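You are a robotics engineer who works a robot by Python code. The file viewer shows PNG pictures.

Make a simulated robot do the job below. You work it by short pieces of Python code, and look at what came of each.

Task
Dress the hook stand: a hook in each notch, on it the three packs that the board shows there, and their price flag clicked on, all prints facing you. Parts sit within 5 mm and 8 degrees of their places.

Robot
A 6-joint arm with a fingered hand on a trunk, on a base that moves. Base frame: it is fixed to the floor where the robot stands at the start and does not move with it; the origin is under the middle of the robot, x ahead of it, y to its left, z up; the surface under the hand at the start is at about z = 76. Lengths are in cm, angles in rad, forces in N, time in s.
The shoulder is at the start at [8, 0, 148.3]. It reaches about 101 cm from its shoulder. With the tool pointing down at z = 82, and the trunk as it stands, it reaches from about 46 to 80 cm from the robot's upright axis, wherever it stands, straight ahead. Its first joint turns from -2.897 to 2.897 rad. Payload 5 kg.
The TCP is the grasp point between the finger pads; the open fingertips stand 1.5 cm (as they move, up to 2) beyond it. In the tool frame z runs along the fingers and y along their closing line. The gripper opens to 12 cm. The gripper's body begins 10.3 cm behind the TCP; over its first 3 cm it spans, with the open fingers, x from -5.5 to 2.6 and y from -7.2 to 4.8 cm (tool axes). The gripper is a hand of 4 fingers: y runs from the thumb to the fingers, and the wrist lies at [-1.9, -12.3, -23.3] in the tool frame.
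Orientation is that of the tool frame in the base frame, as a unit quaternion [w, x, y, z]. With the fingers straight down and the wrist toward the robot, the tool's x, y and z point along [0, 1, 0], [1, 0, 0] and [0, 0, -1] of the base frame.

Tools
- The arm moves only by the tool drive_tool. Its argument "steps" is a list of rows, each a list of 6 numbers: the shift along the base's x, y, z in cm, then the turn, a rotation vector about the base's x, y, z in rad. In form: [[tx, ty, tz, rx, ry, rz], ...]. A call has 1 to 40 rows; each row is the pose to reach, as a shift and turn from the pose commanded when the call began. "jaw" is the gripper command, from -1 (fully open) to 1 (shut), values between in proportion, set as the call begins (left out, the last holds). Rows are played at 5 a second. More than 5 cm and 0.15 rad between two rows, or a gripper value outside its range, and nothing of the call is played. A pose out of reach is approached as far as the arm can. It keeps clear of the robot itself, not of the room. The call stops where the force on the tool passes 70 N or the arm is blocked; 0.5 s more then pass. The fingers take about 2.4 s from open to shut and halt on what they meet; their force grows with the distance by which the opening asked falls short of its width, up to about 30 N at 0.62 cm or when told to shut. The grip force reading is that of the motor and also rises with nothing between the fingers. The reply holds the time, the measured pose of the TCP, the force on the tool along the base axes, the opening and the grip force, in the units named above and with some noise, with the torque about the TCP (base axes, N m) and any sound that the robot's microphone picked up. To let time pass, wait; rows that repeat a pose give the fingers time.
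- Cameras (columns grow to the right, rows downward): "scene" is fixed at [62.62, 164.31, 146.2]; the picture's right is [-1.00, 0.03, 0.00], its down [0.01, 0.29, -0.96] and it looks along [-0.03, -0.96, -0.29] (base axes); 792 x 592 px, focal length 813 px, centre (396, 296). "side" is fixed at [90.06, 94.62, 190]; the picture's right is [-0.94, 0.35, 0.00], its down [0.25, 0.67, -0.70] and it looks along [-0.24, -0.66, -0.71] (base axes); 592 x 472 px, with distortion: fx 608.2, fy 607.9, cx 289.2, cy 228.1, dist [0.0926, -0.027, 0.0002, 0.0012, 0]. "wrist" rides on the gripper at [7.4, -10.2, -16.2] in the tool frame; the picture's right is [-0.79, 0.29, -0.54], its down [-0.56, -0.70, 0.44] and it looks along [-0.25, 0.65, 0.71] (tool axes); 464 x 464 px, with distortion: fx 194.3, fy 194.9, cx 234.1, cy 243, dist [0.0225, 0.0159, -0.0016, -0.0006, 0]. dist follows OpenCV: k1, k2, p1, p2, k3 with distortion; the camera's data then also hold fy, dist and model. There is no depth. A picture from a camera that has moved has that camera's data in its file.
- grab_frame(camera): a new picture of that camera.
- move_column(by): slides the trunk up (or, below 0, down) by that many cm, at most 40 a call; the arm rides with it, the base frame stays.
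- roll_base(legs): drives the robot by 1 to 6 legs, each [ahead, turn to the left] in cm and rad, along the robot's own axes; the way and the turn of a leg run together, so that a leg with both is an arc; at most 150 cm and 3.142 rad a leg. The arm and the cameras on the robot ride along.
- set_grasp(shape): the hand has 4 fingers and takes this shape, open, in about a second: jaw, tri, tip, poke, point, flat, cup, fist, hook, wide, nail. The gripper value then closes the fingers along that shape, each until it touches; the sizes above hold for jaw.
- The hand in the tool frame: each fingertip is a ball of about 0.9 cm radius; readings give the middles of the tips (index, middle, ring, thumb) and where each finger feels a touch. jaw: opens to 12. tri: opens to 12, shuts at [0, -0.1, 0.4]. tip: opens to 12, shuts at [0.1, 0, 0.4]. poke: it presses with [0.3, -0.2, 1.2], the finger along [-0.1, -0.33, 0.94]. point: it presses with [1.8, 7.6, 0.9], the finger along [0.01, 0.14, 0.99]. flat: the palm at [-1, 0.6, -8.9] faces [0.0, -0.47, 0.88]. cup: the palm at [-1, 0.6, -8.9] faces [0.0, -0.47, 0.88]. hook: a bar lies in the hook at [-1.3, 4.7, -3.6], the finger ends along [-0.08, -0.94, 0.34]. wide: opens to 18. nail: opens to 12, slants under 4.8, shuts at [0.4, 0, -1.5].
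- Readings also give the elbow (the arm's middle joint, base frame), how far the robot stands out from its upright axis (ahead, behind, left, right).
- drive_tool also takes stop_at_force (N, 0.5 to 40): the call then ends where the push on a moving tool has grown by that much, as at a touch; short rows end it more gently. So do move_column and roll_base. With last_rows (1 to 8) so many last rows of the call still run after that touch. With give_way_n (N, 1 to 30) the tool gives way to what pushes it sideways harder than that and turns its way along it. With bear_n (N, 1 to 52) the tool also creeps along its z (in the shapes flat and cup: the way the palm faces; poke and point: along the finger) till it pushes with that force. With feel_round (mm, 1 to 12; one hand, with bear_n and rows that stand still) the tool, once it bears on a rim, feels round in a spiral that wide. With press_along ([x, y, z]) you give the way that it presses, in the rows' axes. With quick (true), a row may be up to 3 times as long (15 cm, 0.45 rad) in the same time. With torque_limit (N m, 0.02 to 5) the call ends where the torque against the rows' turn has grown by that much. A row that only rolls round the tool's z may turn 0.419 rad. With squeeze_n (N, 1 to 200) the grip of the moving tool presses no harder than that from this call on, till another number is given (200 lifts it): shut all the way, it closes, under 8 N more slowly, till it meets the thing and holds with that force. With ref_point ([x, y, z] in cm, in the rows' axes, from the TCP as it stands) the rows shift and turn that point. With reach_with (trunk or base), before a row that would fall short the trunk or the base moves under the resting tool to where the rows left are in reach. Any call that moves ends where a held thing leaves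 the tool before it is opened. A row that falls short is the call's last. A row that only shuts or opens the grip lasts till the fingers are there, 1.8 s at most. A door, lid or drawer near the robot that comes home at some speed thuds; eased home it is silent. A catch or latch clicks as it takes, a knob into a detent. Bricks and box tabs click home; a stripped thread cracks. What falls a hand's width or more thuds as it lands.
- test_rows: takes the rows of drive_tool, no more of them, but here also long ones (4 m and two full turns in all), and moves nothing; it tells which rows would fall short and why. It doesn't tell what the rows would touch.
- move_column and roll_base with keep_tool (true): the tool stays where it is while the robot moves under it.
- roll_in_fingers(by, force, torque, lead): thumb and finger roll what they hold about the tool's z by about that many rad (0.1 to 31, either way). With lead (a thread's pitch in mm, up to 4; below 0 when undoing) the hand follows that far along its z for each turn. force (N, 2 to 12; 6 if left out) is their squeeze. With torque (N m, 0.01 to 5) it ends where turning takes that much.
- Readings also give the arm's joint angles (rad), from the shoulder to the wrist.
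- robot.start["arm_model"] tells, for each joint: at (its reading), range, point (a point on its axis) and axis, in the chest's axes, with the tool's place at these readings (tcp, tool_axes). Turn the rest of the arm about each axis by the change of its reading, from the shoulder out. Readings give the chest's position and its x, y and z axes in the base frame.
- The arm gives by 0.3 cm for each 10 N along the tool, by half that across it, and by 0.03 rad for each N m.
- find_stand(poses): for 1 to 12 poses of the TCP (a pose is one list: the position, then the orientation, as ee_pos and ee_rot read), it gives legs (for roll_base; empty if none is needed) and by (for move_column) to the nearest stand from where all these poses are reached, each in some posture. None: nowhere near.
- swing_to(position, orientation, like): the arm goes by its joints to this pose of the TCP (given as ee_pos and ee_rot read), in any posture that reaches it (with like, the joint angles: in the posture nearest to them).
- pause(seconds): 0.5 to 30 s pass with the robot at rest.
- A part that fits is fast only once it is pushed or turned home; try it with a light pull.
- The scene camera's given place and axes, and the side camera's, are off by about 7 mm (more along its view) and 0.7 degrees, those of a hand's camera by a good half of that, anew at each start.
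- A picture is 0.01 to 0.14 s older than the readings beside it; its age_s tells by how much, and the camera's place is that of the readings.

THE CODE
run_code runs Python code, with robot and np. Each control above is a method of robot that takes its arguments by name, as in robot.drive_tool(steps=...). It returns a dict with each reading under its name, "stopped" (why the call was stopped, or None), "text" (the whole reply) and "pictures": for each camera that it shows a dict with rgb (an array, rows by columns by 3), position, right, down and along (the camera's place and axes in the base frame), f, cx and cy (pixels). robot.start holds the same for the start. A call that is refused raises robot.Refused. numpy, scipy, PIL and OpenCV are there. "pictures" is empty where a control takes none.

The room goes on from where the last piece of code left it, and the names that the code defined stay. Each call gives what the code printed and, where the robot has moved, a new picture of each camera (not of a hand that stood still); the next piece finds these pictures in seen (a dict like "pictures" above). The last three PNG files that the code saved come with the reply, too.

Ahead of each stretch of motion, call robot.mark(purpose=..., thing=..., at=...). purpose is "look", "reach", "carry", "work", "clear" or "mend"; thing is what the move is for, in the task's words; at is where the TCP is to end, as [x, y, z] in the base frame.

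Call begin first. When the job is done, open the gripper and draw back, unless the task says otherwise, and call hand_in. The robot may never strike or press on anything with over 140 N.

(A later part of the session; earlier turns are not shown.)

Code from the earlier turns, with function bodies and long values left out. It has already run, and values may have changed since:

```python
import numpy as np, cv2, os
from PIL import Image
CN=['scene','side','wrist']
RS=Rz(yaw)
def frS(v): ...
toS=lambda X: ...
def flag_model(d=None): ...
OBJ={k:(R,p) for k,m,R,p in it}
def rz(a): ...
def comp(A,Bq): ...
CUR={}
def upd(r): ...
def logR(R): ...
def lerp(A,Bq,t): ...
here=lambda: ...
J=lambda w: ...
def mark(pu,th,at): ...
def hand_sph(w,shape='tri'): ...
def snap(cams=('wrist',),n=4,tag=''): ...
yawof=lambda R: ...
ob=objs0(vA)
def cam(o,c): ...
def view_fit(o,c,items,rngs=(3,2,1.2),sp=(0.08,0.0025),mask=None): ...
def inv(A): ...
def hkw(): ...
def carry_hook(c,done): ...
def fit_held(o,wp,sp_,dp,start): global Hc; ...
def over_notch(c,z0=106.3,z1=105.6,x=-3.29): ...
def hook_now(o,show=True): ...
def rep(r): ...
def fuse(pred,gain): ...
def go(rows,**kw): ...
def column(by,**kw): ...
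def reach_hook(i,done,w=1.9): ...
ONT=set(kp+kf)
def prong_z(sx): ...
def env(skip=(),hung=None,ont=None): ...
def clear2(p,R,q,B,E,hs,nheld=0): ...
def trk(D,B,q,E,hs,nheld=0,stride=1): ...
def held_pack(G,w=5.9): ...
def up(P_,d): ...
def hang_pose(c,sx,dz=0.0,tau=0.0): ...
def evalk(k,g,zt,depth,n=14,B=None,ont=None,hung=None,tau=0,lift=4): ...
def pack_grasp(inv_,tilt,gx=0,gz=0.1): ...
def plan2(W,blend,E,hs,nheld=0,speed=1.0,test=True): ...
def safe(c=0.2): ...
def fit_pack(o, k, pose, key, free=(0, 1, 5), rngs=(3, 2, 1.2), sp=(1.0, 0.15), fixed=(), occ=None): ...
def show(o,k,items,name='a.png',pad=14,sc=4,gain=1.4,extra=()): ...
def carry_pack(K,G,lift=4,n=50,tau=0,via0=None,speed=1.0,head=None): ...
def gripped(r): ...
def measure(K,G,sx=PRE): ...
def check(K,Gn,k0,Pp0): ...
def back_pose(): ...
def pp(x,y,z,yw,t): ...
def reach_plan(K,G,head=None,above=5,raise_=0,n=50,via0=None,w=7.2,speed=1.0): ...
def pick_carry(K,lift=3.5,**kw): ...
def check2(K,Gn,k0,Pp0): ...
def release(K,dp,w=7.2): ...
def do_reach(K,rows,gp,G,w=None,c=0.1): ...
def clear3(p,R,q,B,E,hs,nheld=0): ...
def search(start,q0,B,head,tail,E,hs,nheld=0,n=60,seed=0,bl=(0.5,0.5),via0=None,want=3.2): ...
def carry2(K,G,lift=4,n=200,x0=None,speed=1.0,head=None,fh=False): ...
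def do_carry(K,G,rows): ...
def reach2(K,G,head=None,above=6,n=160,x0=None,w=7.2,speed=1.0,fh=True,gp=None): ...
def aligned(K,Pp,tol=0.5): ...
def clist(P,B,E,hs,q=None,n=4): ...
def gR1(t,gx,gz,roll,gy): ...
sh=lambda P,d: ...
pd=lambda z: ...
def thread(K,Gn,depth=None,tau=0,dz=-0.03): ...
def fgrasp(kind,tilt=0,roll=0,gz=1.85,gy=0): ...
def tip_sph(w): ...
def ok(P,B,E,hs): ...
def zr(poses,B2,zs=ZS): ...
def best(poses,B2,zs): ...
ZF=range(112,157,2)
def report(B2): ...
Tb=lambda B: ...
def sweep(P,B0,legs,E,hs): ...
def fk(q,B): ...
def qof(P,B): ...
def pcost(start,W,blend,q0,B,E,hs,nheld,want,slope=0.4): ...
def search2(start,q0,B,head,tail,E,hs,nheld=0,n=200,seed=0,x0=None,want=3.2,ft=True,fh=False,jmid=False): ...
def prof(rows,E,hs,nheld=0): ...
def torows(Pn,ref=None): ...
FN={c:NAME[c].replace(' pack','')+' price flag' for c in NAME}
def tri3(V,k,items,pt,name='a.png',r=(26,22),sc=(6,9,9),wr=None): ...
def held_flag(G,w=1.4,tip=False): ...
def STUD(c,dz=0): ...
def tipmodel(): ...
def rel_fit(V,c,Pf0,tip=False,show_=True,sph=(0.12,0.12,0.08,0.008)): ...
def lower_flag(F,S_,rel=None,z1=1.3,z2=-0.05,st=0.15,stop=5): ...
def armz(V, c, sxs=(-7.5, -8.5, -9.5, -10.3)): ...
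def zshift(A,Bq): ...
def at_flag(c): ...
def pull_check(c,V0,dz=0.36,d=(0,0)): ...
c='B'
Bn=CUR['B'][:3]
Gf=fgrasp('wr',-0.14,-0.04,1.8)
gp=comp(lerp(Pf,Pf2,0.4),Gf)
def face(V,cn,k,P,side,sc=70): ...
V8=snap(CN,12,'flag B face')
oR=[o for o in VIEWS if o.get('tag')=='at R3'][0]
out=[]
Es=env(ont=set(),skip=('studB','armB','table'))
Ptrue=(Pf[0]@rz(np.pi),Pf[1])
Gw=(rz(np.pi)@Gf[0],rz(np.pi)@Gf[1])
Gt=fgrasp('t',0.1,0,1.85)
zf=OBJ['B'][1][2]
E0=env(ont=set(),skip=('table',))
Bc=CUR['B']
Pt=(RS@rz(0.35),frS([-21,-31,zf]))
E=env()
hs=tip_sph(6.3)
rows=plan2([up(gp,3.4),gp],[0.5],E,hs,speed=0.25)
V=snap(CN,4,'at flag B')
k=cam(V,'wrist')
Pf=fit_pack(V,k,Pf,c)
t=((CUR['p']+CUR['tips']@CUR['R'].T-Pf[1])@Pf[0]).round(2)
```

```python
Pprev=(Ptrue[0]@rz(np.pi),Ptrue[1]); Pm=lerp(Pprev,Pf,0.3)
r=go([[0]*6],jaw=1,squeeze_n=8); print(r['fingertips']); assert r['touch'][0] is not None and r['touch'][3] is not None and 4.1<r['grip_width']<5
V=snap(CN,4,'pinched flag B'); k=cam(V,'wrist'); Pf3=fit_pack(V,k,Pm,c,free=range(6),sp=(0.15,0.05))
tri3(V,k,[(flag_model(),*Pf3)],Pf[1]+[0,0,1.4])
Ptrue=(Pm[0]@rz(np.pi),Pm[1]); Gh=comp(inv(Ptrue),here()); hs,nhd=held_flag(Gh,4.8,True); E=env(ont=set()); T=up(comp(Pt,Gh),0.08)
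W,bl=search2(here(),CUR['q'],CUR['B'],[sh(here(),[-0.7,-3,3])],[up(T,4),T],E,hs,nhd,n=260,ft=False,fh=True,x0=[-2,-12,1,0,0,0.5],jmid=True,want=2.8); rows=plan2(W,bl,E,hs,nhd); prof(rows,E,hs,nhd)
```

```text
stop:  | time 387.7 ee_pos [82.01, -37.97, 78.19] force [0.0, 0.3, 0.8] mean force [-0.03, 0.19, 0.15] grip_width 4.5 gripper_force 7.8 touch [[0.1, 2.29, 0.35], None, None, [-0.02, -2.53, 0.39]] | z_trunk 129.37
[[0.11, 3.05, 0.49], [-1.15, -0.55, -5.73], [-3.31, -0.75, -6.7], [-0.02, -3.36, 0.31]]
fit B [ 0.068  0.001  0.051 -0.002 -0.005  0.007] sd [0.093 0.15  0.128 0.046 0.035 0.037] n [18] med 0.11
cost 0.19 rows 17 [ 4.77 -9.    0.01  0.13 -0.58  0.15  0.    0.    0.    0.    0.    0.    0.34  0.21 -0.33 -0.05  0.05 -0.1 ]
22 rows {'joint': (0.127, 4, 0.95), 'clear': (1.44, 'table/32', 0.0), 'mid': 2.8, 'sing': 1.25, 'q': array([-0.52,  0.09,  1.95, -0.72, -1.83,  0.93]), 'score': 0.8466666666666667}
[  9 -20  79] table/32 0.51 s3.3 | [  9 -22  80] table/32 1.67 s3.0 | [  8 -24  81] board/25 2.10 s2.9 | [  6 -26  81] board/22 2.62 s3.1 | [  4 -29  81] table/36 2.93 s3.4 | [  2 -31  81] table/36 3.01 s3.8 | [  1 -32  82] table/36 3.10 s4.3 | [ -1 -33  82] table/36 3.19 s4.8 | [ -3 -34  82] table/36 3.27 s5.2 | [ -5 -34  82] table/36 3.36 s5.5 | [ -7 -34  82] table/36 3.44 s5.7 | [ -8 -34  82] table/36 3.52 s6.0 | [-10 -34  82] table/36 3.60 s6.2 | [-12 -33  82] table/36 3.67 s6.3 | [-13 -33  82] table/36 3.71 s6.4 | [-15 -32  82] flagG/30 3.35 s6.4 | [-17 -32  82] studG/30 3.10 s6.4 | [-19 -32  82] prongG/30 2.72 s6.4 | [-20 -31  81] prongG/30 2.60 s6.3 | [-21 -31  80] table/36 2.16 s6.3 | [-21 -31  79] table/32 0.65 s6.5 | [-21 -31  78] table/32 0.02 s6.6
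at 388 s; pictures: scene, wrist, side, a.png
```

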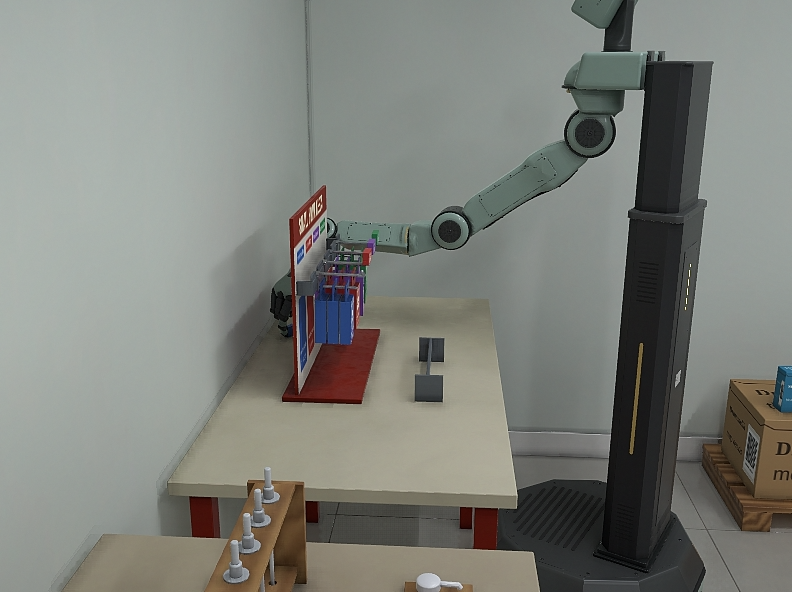

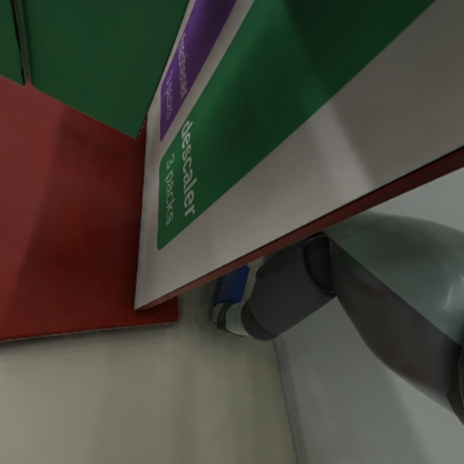

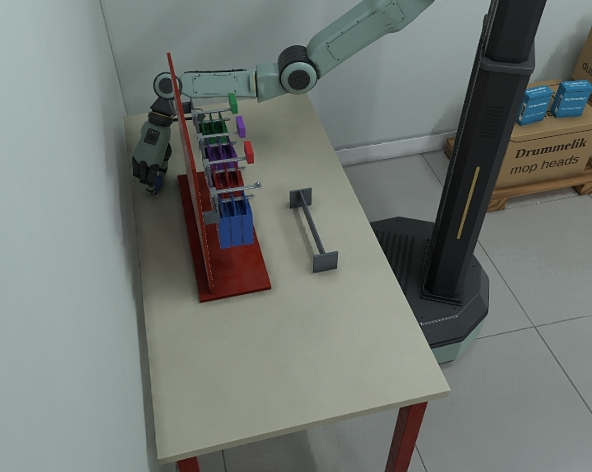

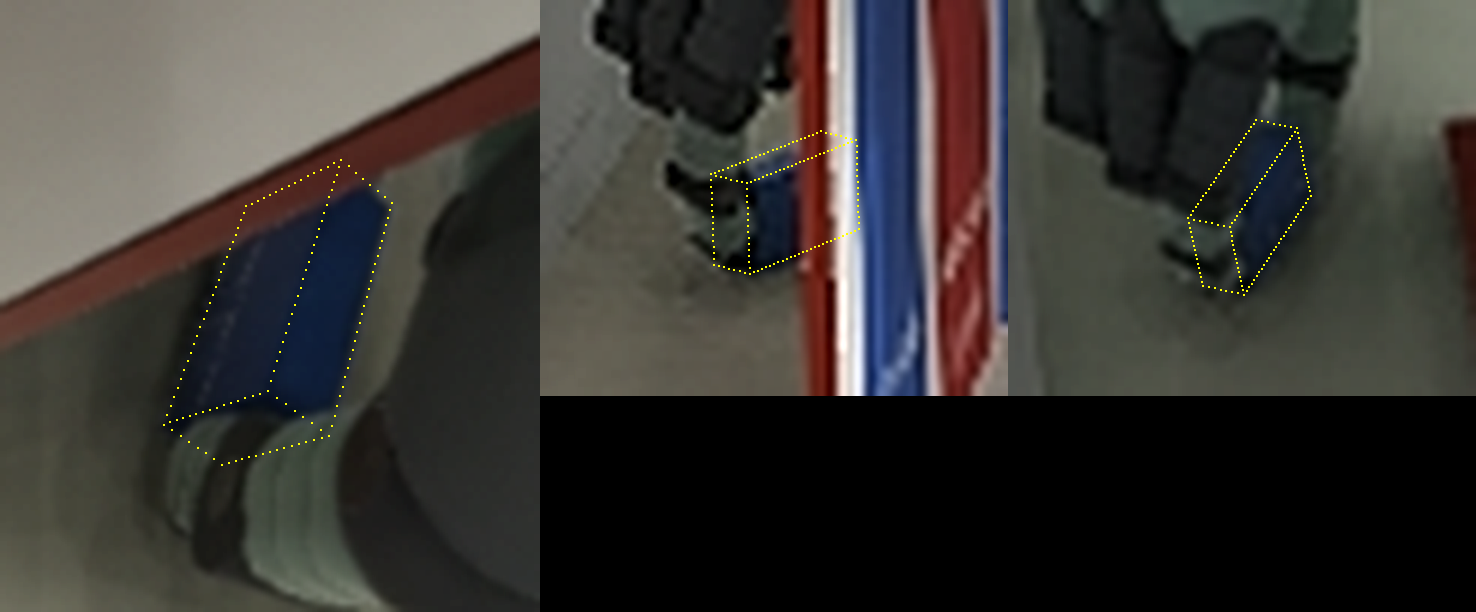

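```python
Pt=(RS@rz(0.38),frS([-20.5,-33,zf])); T=comp(Pt,Gh)
W,bl=search2(here(),CUR['q'],CUR['B'],[sh(here(),[-0.7,-3,3])],[up(T,4),up(T,0.8)],E,hs,nhd,n=120,ft=False,fh=True,x0=CUR['via'],jmid=True,want=3.0); rows=plan2(W,bl,E,hs,nhd,speed=0.95); prof(rows,E,hs,nhd); safe(0.5)
assert CUR['cost']<0.4
mark('carry',FN[c],T[1]); r=go(rows); assert not r['stopped']; ONT.discard(c)
V=snap(CN,6,'flag B front'); k=view_fit(V,'wrist',[ob['S']]); Pf4=fit_pack(V,k,comp(here(),inv(Gh)),c,free=range(6),sp=(0.2,0.1),fixed=('scene','side'))
tri3(V,k,[(flag_model(),*Pf4)],Pf4[1]+[0,0,1.4]); tri3(V,k,[],Pf4[1]+[0,0,1.4],'b.png',wr=(185,235,285,335)); print(toS(Pf4[1]),logR(Pt[0].T@Pf4[0]))
```

```text
cost 0.02 rows 17 [  2.21 -12.56  -0.06  -0.03  -0.39   0.05   0.     0.     0.     0.     0.     0.     0.31  -1.13   0.57   0.06   0.02  -0.18]
22 rows {'joint': (0.168, 4, 0.95), 'clear': (1.44, 'table/32', 0.0), 'mid': 2.9, 'sing': 1.25, 'q': array([-0.47,  0.1 ,  1.96, -0.7 , -1.8 ,  0.86]), 'score': 1.12}
[  9 -20  79] table/36 0.43 s3.3 | [  9 -22  80] table/36 1.61 s3.2 | [  8 -24  81] table/36 2.69 s3.0 | [  7 -27  81] table/36 3.18 s3.1 | [  5 -30  82] table/36 3.38 s3.3 | [  3 -32  82] table/36 3.43 s3.6 | [  1 -35  82] table/36 3.43 s3.9 | [ -1 -36  82] table/32 3.43 s4.3 | [ -3 -37  82] table/32 3.45 s4.7 | [ -5 -38  82] table/32 3.47 s5.0 | [ -7 -38  82] table/32 3.51 s5.2 | [ -8 -38  82] table/32 3.55 s5.5 | [-10 -37  82] table/32 3.59 s5.7 | [-12 -37  82] table/32 3.64 s5.9 | [-13 -36  82] table/32 3.69 s6.0 | [-15 -35  82] table/36 3.70 s6.2 | [-16 -35  82] hungG/30 3.25 s6.2 | [-18 -34  82] hungG/30 2.87 s6.3 | [-19 -33  81] hungG/30 2.64 s6.3 | [-20 -33  81] hungG/30 2.52 s6.3 | [-20 -33  80] table/32 1.38 s6.5 | [-20 -33  79] table/32 0.74 s6.5
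stop:  | time 392.6 ee_pos [50.75, -47.83, 78.77] force [0.3, 0.0, 0.2] grip_width 4.35 gripper_force 7.8 touch [[-0.06, 2.33, 0.39], None, None, [0.05, -2.55, 0.46]] | z_trunk 129.37
view [-0.     0.034 -0.009  0.001 -0.    -0.   ] med 0.04 25
fit B [-0.055  0.02   0.056 -0.005  0.026  0.003] sd [0.084 0.152 0.142 0.08  0.025 0.047] n [33, 4, 4] med 0.05
[-20.688 -32.989  76.646] [-0.005  0.028  0.003]
at 393 s; pictures: scene, wrist, side, a.png, b.png
```

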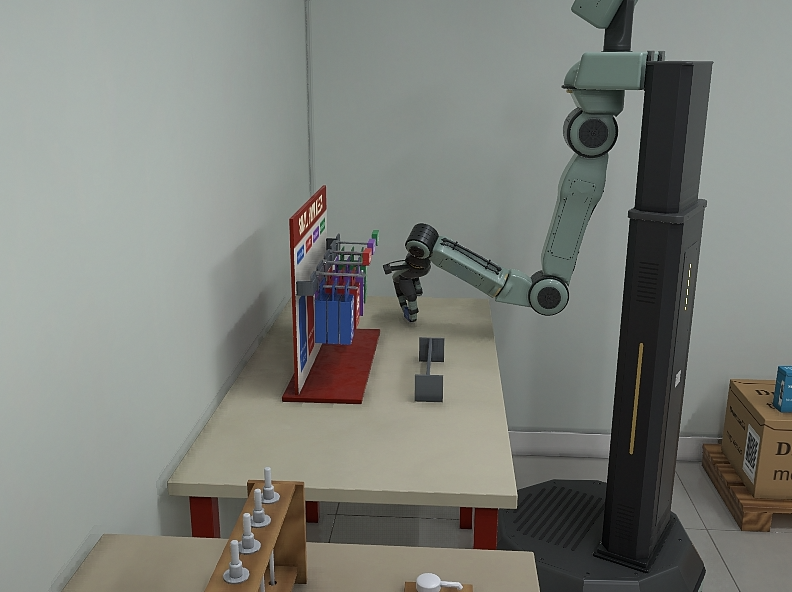

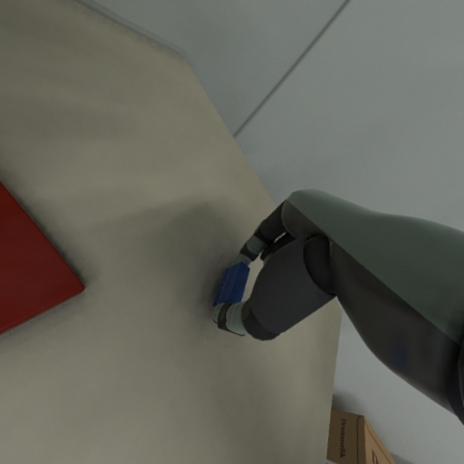

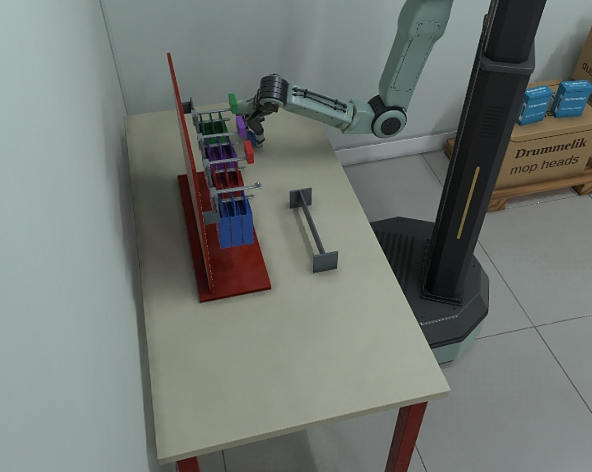

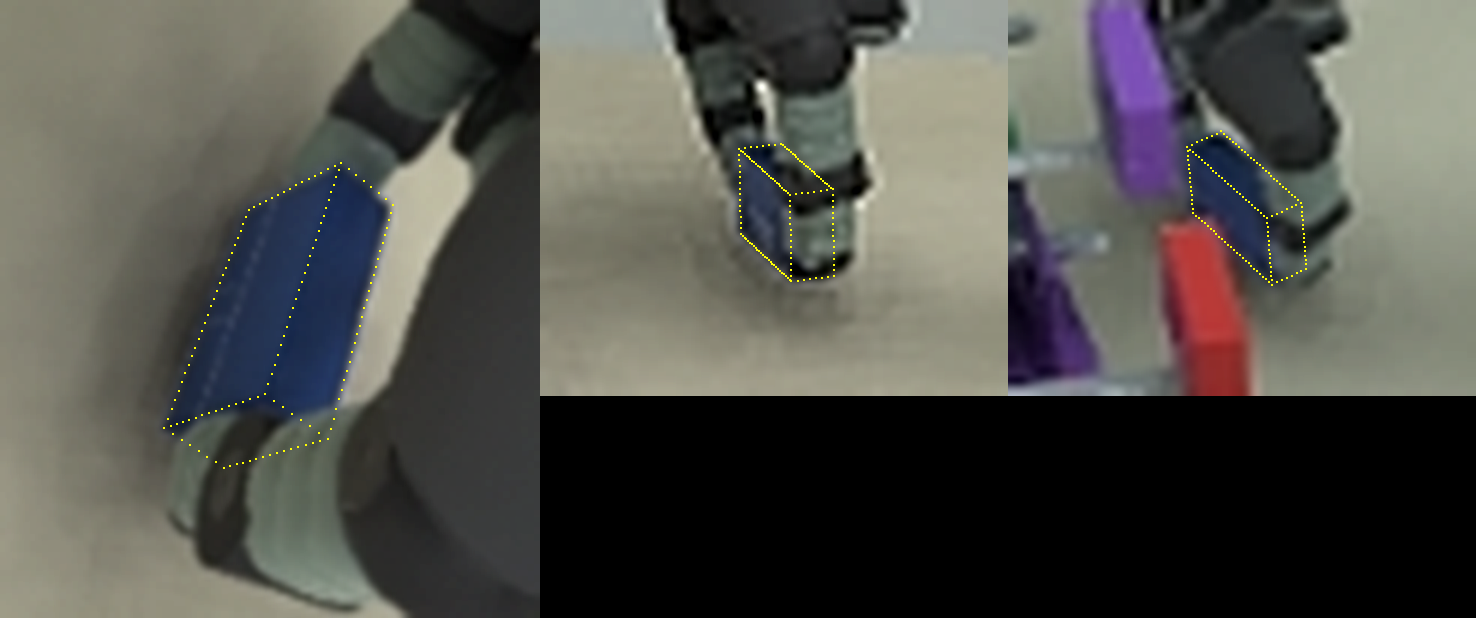

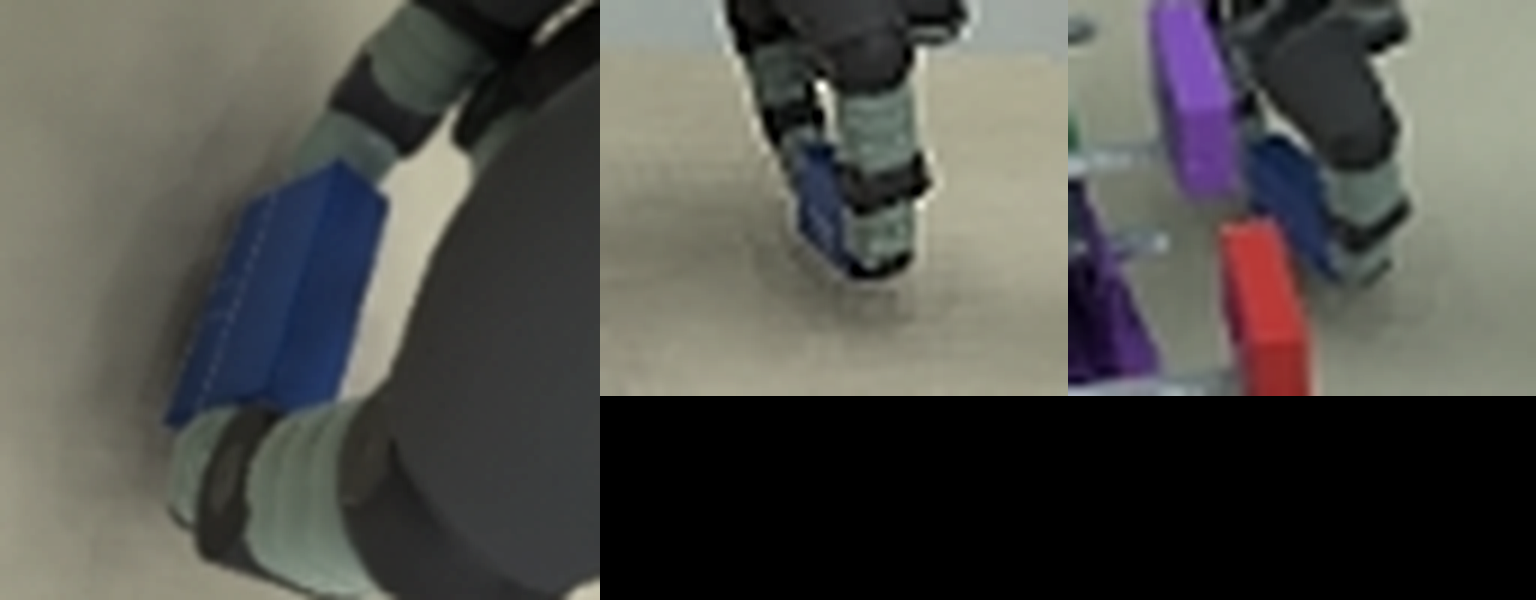

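```python
import inspect
print(CUR.keys())
print(here(), Pt, Pf4, zf)
```

```text
dict_keys(['p', 'R', 'q', 'w', 'tips', 'r', 'B', 'plan', 'short', 'raw', 'via', 'cost'])
(array([[ 0.953,  0.278, -0.123],
       [ 0.27 , -0.96 , -0.076],
       [-0.139,  0.039, -0.99 ]]), array([ 50.852, -47.852,  78.859])) (array([[ 0.962, -0.272,  0.   ],
       [ 0.272,  0.962,  0.   ],
       [ 0.   ,  0.   ,  1.   ]]), array([ 50.849, -47.92 ,  75.899])) (array([[ 0.961, -0.275,  0.025],
       [ 0.275,  0.961,  0.012],
       [-0.028, -0.005,  1.   ]]), array([ 50.663, -47.89 ,  76.646])) 75.89856757781541
at 393 s; pictures: none, as the robot has not moved
```

```python
Gn=comp(inv(Pf4),here())
Fd=(rz(yawof(Pf4[0])) if False else rz(np.arctan2(Pf4[0][1,0],Pf4[0][0,0])),np.array([Pf4[1][0],Pf4[1][1],zf]))
Ps=[comp(lerp(Pf4,up(Fd,0.3),0.6),Gn),comp(up(Fd,0.3),Gn),comp(up(Fd,0.15),Gn),comp(up(Fd,0.03),Gn),comp(up(Fd,-0.08),Gn)]
rows=torows(Ps); print(np.round(rows,3))
r=go(rows,stop_at_force=3.0)
print(comp(here(),inv(Gn)))
V=snap(CN,5,'B down'); k=view_fit(V,'wrist',[ob['S']]) if False else cam(V,'wrist')
Pf5=fit_pack(V,k,comp(here(),inv(Gn)),'B',free=(0,1,2,3,4,5),sp=(0.3,0.05),fixed=('scene','side'))
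print(Pf5); tri3(V,k,[(flag_model(),*Pf5)],Pf5[1]+[0,0,1.4])
```

```text
[[-0.033 -0.017 -0.266  0.007 -0.015 -0.   ]
 [-0.056 -0.028 -0.443  0.012 -0.025 -0.   ]
 [-0.056 -0.028 -0.593  0.012 -0.025 -0.   ]
 [-0.056 -0.028 -0.713  0.012 -0.025 -0.   ]
 [-0.056 -0.028 -0.823  0.012 -0.025 -0.   ]]
stop:  | time 394.0 ee_pos [50.82, -47.88, 78.07] force [-0.2, -0.1, 0.7] grip_width 4.35 gripper_force 7.9 touch [[0.02, 2.28, 0.41], None, None, [0.05, -2.47, 0.4]] | z_trunk 129.37
(array([[ 0.961, -0.275, -0.   ],
       [ 0.275,  0.961,  0.   ],
       [-0.   , -0.   ,  1.   ]]), array([ 50.668, -47.89 ,  75.825]))
fit B [ 0.036 -0.003  0.06  -0.002 -0.008  0.004] sd [0.099 0.196 0.187 0.044 0.025 0.027] n [33, 3, 3] med 0.06
(array([[ 0.96 , -0.279, -0.008],
       [ 0.279,  0.96 , -0.   ],
       [ 0.008, -0.002,  1.   ]]), array([ 50.703, -47.883,  75.885]))
at 394 s; pictures: scene, wrist, side, a.png
```

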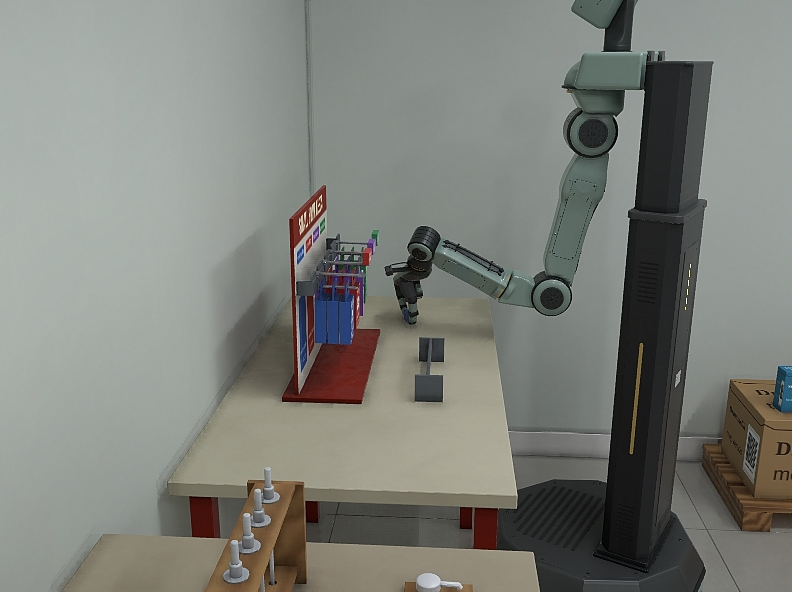

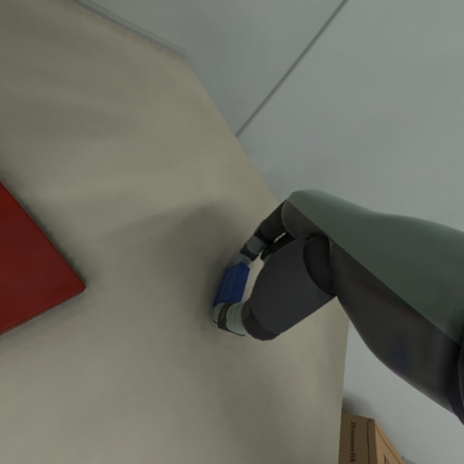

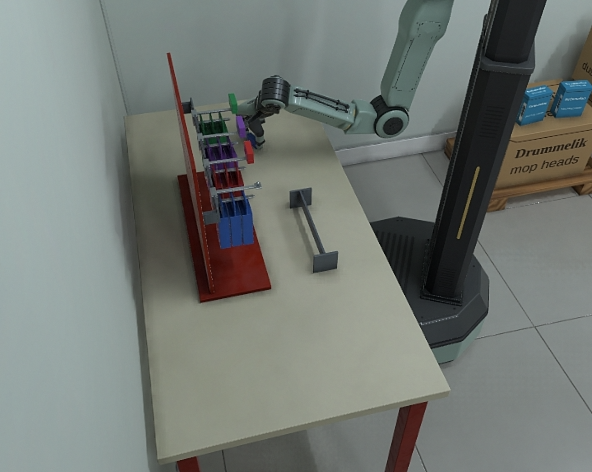

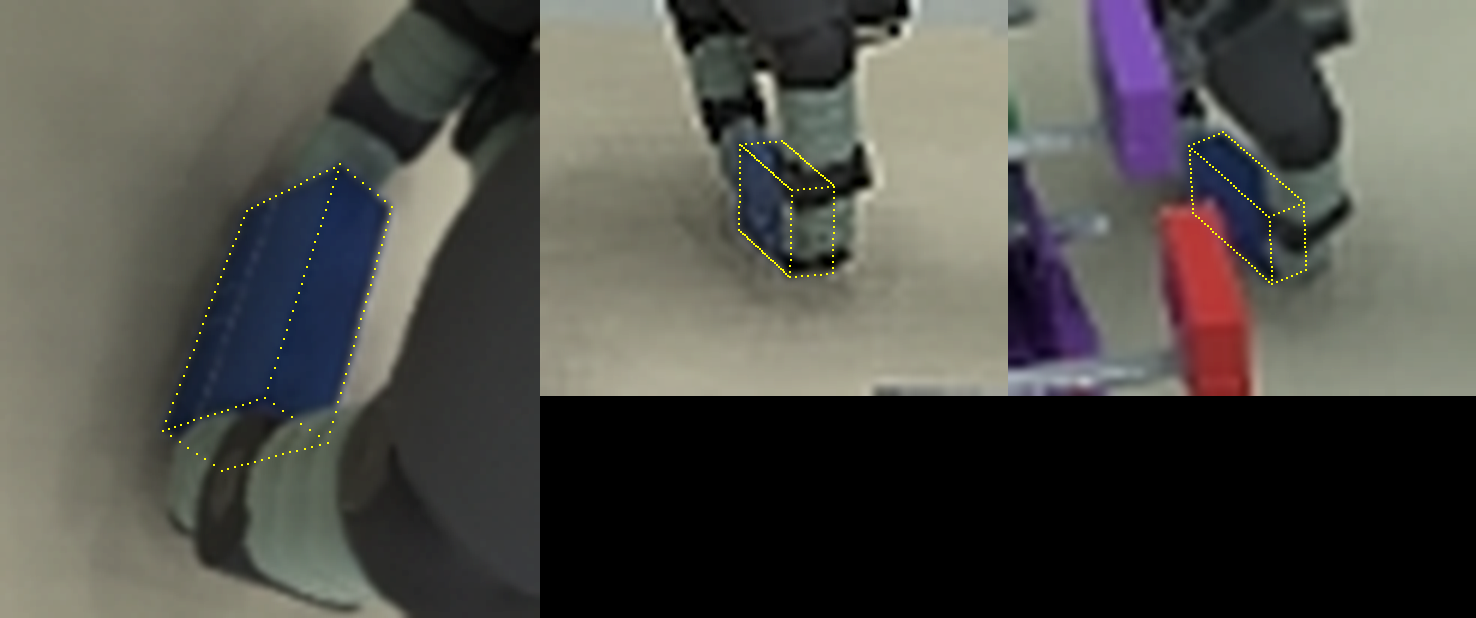

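```python
r=upd(robot.pause(seconds=0.5)); rep(r)
OBJ['B']=(rz(np.arctan2(Pf5[0][1,0],Pf5[0][0,0])),np.array([Pf5[1][0],Pf5[1][1],zf]))
Gt=fgrasp('t',0.1,0,1.85); Tg=comp(OBJ['B'],Gt)
print(toS(Tg[1]),logR(Tg[0]@here()[0].T))
E=env(ont={'B'})
for f_ in (0,0.25,0.5,0.75,1):
    P=lerp(here(),Tg,f_)
    for dz in (0,2,4,5):
        print(f_,dz,'tip',clist(up(P,dz),CUR['B'],E,tip_sph(6.3),n=3),'|| tri12',clist(up(P,dz),CUR['B'],E,hand_sph(12),n=3).split(' q')[0])
```

```text
stop:  | time 394.5 ee_pos [50.82, -47.88, 78.07] force [0.2, 0.0, 0.3] mean force [-0.17, 0.21, 0.0] grip_width 4.35 gripper_force 8.1 touch [[-0.01, 2.35, 0.41], None, None, [-0.03, -2.45, 0.35]] | z_trunk 129.37
[-20.559 -32.987  78.166] [ 0.225 -0.08   1.567]
0 0 tip fB/15 0.71 table/15 0.77 hungG/30 3.08 q [-0.46  0.08  1.96 -0.67 -1.77  0.89] || tri12 table/15 0.67 fB/16 2.92 hungG/30 3.08
0 2 tip fB/15 0.96 table/15 2.77 hungG/30 3.08 q [-0.46  0.1   2.   -0.68 -1.81  0.85] || tri12 table/15 2.67 hungG/30 3.08 fB/15 3.63
0 4 tip fB/15 2.45 flagG/30 2.93 hungG/30 3.17 q [-0.46  0.12  2.04 -0.69 -1.86  0.81] || tri12 flagG/30 2.93 hungG/30 3.17 studG/30 3.39
0 5 tip flagG/30 2.17 studG/30 2.77 fB/15 3.35 q [-0.46  0.13  2.06 -0.7  -1.88  0.79] || tri12 flagG/30 2.17 studG/30 2.77 hungG/30 3.43
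0.25 0 tip fB/15 0.61 table/0 0.80 hungG/30 8.71 q [-0.34 -0.01  2.09 -0.41 -1.56  0.51] || tri12 table/0 0.72 fB/16 2.84 hungG/30 8.71
0.25 2 tip fB/15 0.98 table/0 2.80 flagG/30 7.73 q [-0.34  0.01  2.13 -0.41 -1.62  0.49] || tri12 table/0 2.72 fB/15 3.60 flagG/30 7.73
0.25 4 tip fB/0 2.51 table/0 4.80 flagG/30 6.82 q [-0.34  0.03  2.17 -0.42 -1.68  0.46] || tri12 fB/15 4.46 table/0 4.72 flagG/30 6.82
0.25 5 tip fB/0 3.41 table/0 5.80 flagG/30 6.51 q [-0.34  0.04  2.18 -0.42 -1.71  0.45] || tri12 fB/15 5.10 table/0 5.72 flagG/30 6.51
0.5 0 tip table/0 0.75 fB/15 1.22 plate/1 11.17 q [-0.17 -0.04  2.12 -0.06 -1.46  0.06] || tri12 table/0 0.66 fB/11 3.18 plate/0 10.95
0.5 2 tip fB/15 1.55 table/0 2.75 plate/0 11.47 q [-0.17 -0.02  2.17 -0.06 -1.53  0.06] || tri12 table/0 2.66 fB/5 3.96 plate/0 11.19
0.5 4 tip fB/0 2.84 table/0 4.75 plate/0 12.02 q [-0.17  0.    2.2  -0.06 -1.59  0.05] || tri12 table/0 4.66 fB/5 4.67 plate/0 11.74
0.5 5 tip fB/0 3.67 table/0 5.75 flagG/30 11.91 q [-0.17  0.02  2.22 -0.06 -1.62  0.05] || tri12 fB/5 5.25 table/0 5.66 flagG/30 11.91
0.75 0 tip table/0 0.79 fB/15 2.05 plate/1 9.53 q [-0.01  0.    2.07  0.31 -1.52 -0.39] || tri12 table/5 0.66 fB/11 3.10 plate/0 8.22
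0.75 2 tip fB/15 2.31 table/0 2.79 plate/0 9.93 q [-0.01  0.02  2.11  0.31 -1.58 -0.37] || tri12 table/5 2.66 fB/5 4.65 plate/0 8.54
0.75 4 tip fB/0 3.43 table/0 4.79 plate/0 10.57 q [-0.01  0.05  2.15  0.31 -1.64 -0.35] || tri12 table/5 4.66 fB/5 5.27 plate/0 9.26
0.75 5 tip fB/0 4.16 table/0 5.79 plate/0 11.00 q [-0.01  0.06  2.16  0.31 -1.67 -0.34] || tri12 table/5 5.66 fB/5 5.79 plate/0 9.75
1 0 tip table/0 0.92 fB/15 2.37 plate/1 8.21 q [ 0.09  0.11  1.93  0.58 -1.69 -0.77] || tri12 table/5 0.80 fB/11 3.01 plate/0 5.77
1 2 tip fB/15 2.57 table/0 2.92 plate/0 8.65 q [ 0.09  0.12  1.97  0.58 -1.73 -0.73] || tri12 table/5 2.80 fB/11 4.91 plate/0 6.28
1 4 tip fB/15 3.65 table/0 4.92 plate/0 9.39 q [ 0.09  0.15  2.01  0.59 -1.78 -0.7 ] || tri12 table/5 4.80 fB/15 5.99 plate/0 7.27
1 5 tip fB/15 4.40 table/0 5.92 plate/0 9.88 q [ 0.09  0.16  2.03  0.59 -1.81 -0.68] || tri12 table/5 5.80 fB/15 6.51 plate/0 7.89
at 395 s; pictures: scene, wrist, side
```

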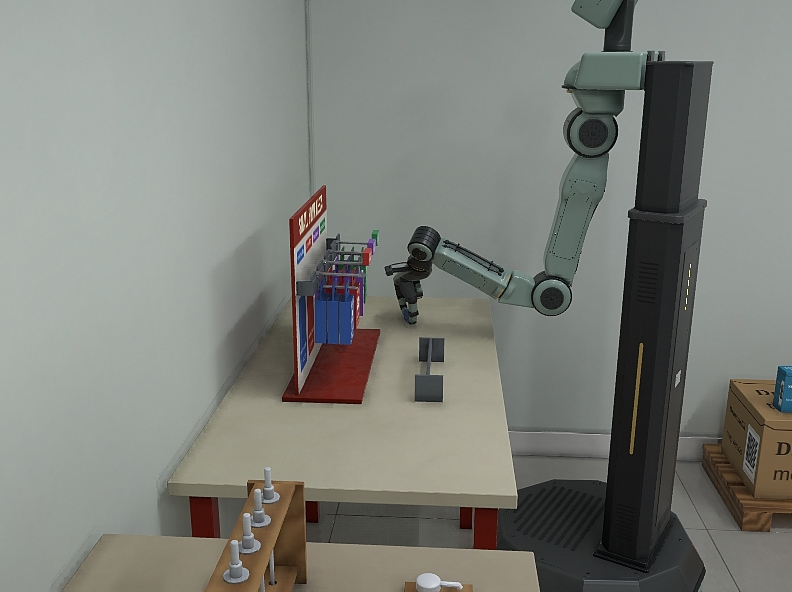

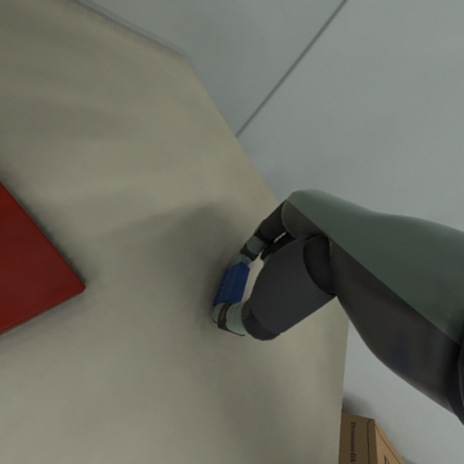

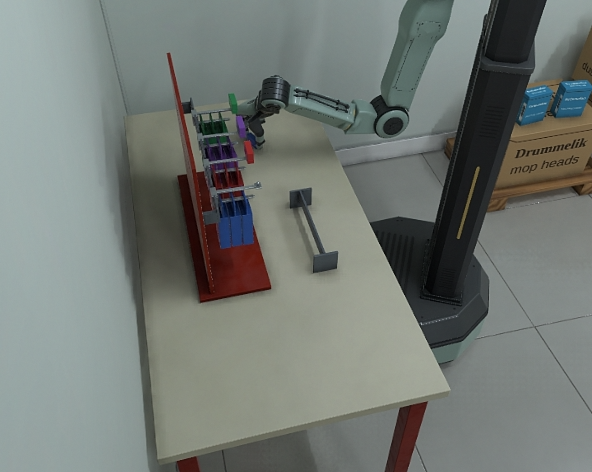

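```python
r=go([[0,0,-z,0,0,0] for z in (0.08,0.16,0.24,0.30)],stop_at_force=1.8)
print(comp(here(),inv(Gn))[1])
```

```text
stop: stopped in row 4: the force on the tool changed by as much a | time 396.0 ee_pos [50.88, -47.88, 78.08] force [-0.4, 0.6, 1.4] grip_width 4.35 gripper_force 7.6 touch [[-0.01, 2.3, 0.46], None, None, [-0.01, -2.47, 0.33]] | z_trunk 129.37
[ 50.747 -47.892  75.863]
at 396 s; pictures: scene, wrist, side
```

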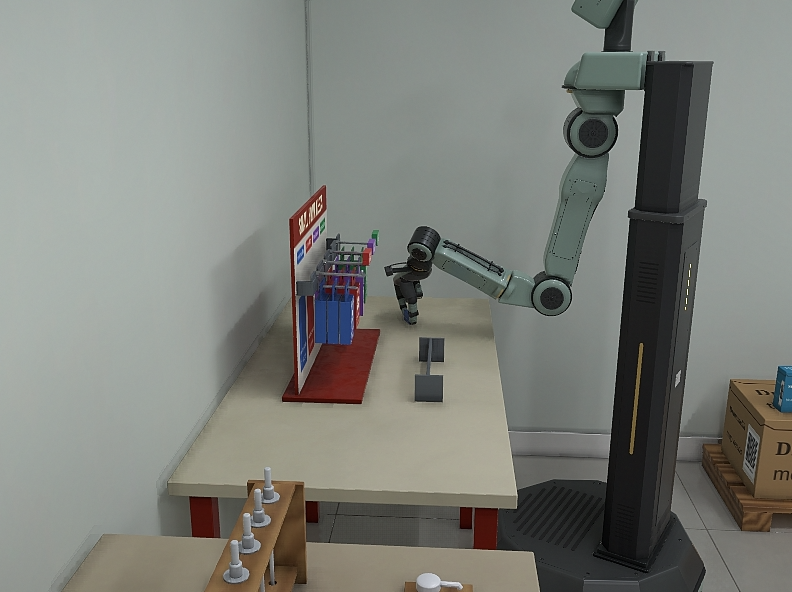

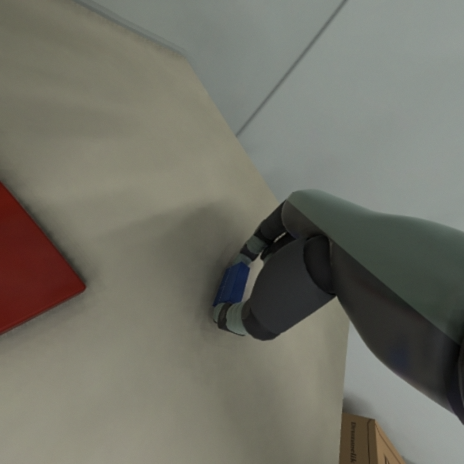

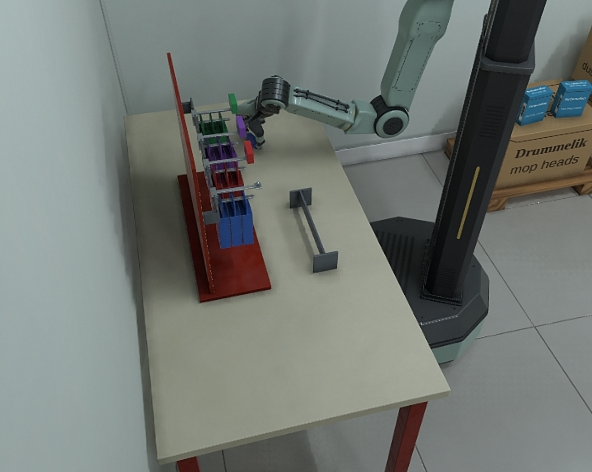

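```python
mark('clear',FN['B'],here()[1])
r=go([[0]*6],jaw=J(6.8))
V=snap(CN,4,'B released'); k=cam(V,'wrist')
Pf6=fit_pack(V,k,OBJ['B'],'B',fixed=('scene','side')); print(Pf6)
tri3(V,k,[(flag_model(),*Pf6)],Pf6[1]+[0,0,1.4])
OBJ['B']=Pf6; ONT.add('B')
Tg=comp(OBJ['B'],Gt); E=env()
W=[up(lerp(here(),Tg,0.12),2.2),up(lerp(here(),Tg,0.7),4.4)]
rows=plan2(W,[0.5,0.5],E,tip_sph(6.8),0,0.8); prof(rows,E,tip_sph(6.8))
```

```text
stop:  | time 397.6 ee_pos [50.88, -47.89, 78.04] force [0.3, 0.5, 0.7] mean force [0.08, 0.09, 0.3] grip_width 6.8 gripper_force 0.0 | z_trunk 129.37
fit B [ 0.033 -0.042  0.     0.     0.     0.007] sd [0.016 0.046 0.01 ] n [65, 6, 4] med 0.07
(array([[ 0.958, -0.286,  0.   ],
       [ 0.286,  0.958,  0.   ],
       [ 0.   ,  0.   ,  1.   ]]), array([ 50.746, -47.915,  75.899]))
14 rows {'joint': (0.242, 4, 0.0), 'clear': (0.97, 'fB/15', 0.08), 'mid': 1.0, 'sing': 1.58, 'q': array([-0.04,  0.04,  2.17,  0.24, -1.63, -0.28]), 'score': 0.4179760377540154}
[-20 -33  78] fB/15 0.98 s6.6 | [-20 -33  79] fB/15 0.97 s6.6 | [-20 -33  80] fB/15 1.07 s6.5 | [-20 -33  80] fB/15 1.27 s6.4 | [-20 -33  81] fB/15 1.53 s6.2 | [-20 -33  81] fB/0 1.80 s6.1 | [-20 -33  81] fB/0 2.08 s5.9 | [-20 -33  81] fB/0 2.37 s5.6 | [-20 -33  82] fB/0 2.68 s5.4 | [-20 -33  82] fB/0 3.01 s5.1 | [-20 -33  82] fB/0 3.33 s4.8 | [-20 -33  82] fB/0 3.56 s4.6 | [-21 -33  82] fB/0 3.70 s4.4 | [-21 -33  83] fB/0 3.76 s4.3
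at 398 s; pictures: scene, wrist, side, a.png
```

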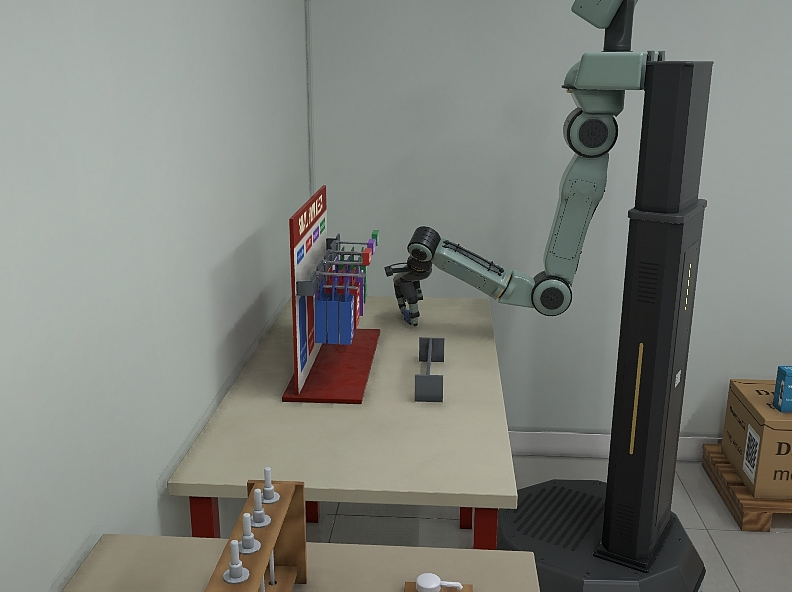

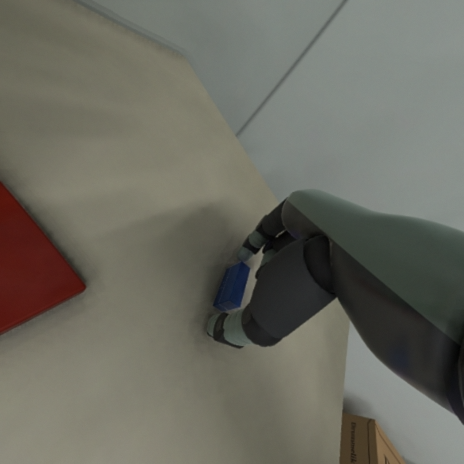

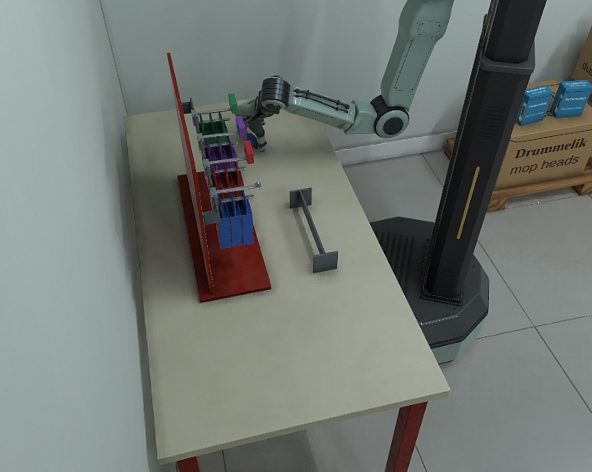

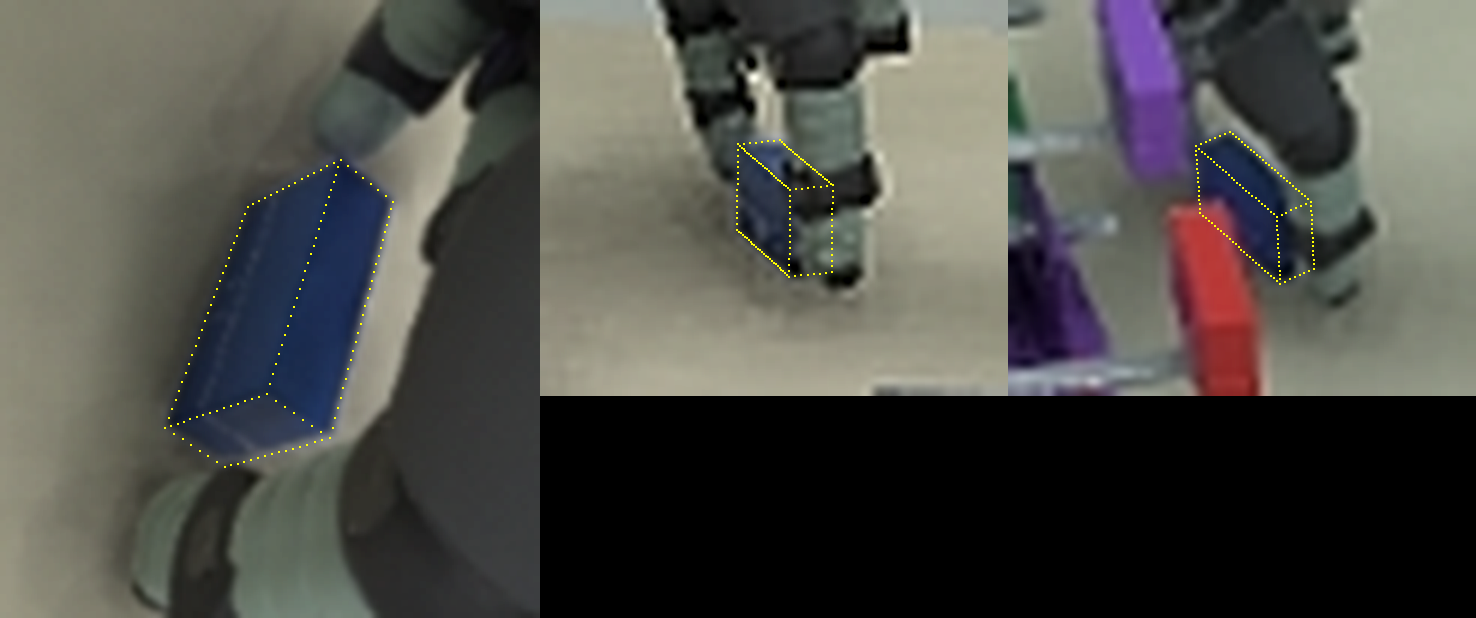

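```python
safe(0.5)
mark('reach',FN['B'],Tg[1])
r=go(rows,jaw=J(8.5))
r=upd(robot.set_grasp(shape='tri')); rep(r)
V=snap(CN,5,'B before regrip'); k=cam(V,'wrist')
Pf7=fit_pack(V,k,OBJ['B'],'B',fixed=('scene','side')); print(Pf7)
tri3(V,k,[],Pf7[1]+[0,0,1.4],wr=tuple((k.proj(Pf7[1]+[0,0,1.4]).astype(int)[[0,1,0,1]]+[-35,-35,35,35]).tolist()),sc=(9,9,9))
```

```text
stop:  | time 400.7 ee_pos [50.84, -47.77, 82.41] force [0.2, -0.6, 0.5] grip_width 8.46 gripper_force 0.0 | z_trunk 129.37
stop:  | time 401.6 ee_pos [50.85, -47.78, 82.38] force [0.4, -0.3, 0.0] grip_width 11.14 gripper_force 0.1 | z_trunk 129.37
fit B [-0.002 -0.101  0.     0.     0.     0.014] sd [0.016 0.023 0.01 ] n [61, 27, 26] med 0.17
(array([[ 0.954, -0.299,  0.   ],
       [ 0.299,  0.954,  0.   ],
       [ 0.   ,  0.   ,  1.   ]]), array([ 50.773, -48.013,  75.899]))
at 402 s; pictures: scene, wrist, side, a.png
```

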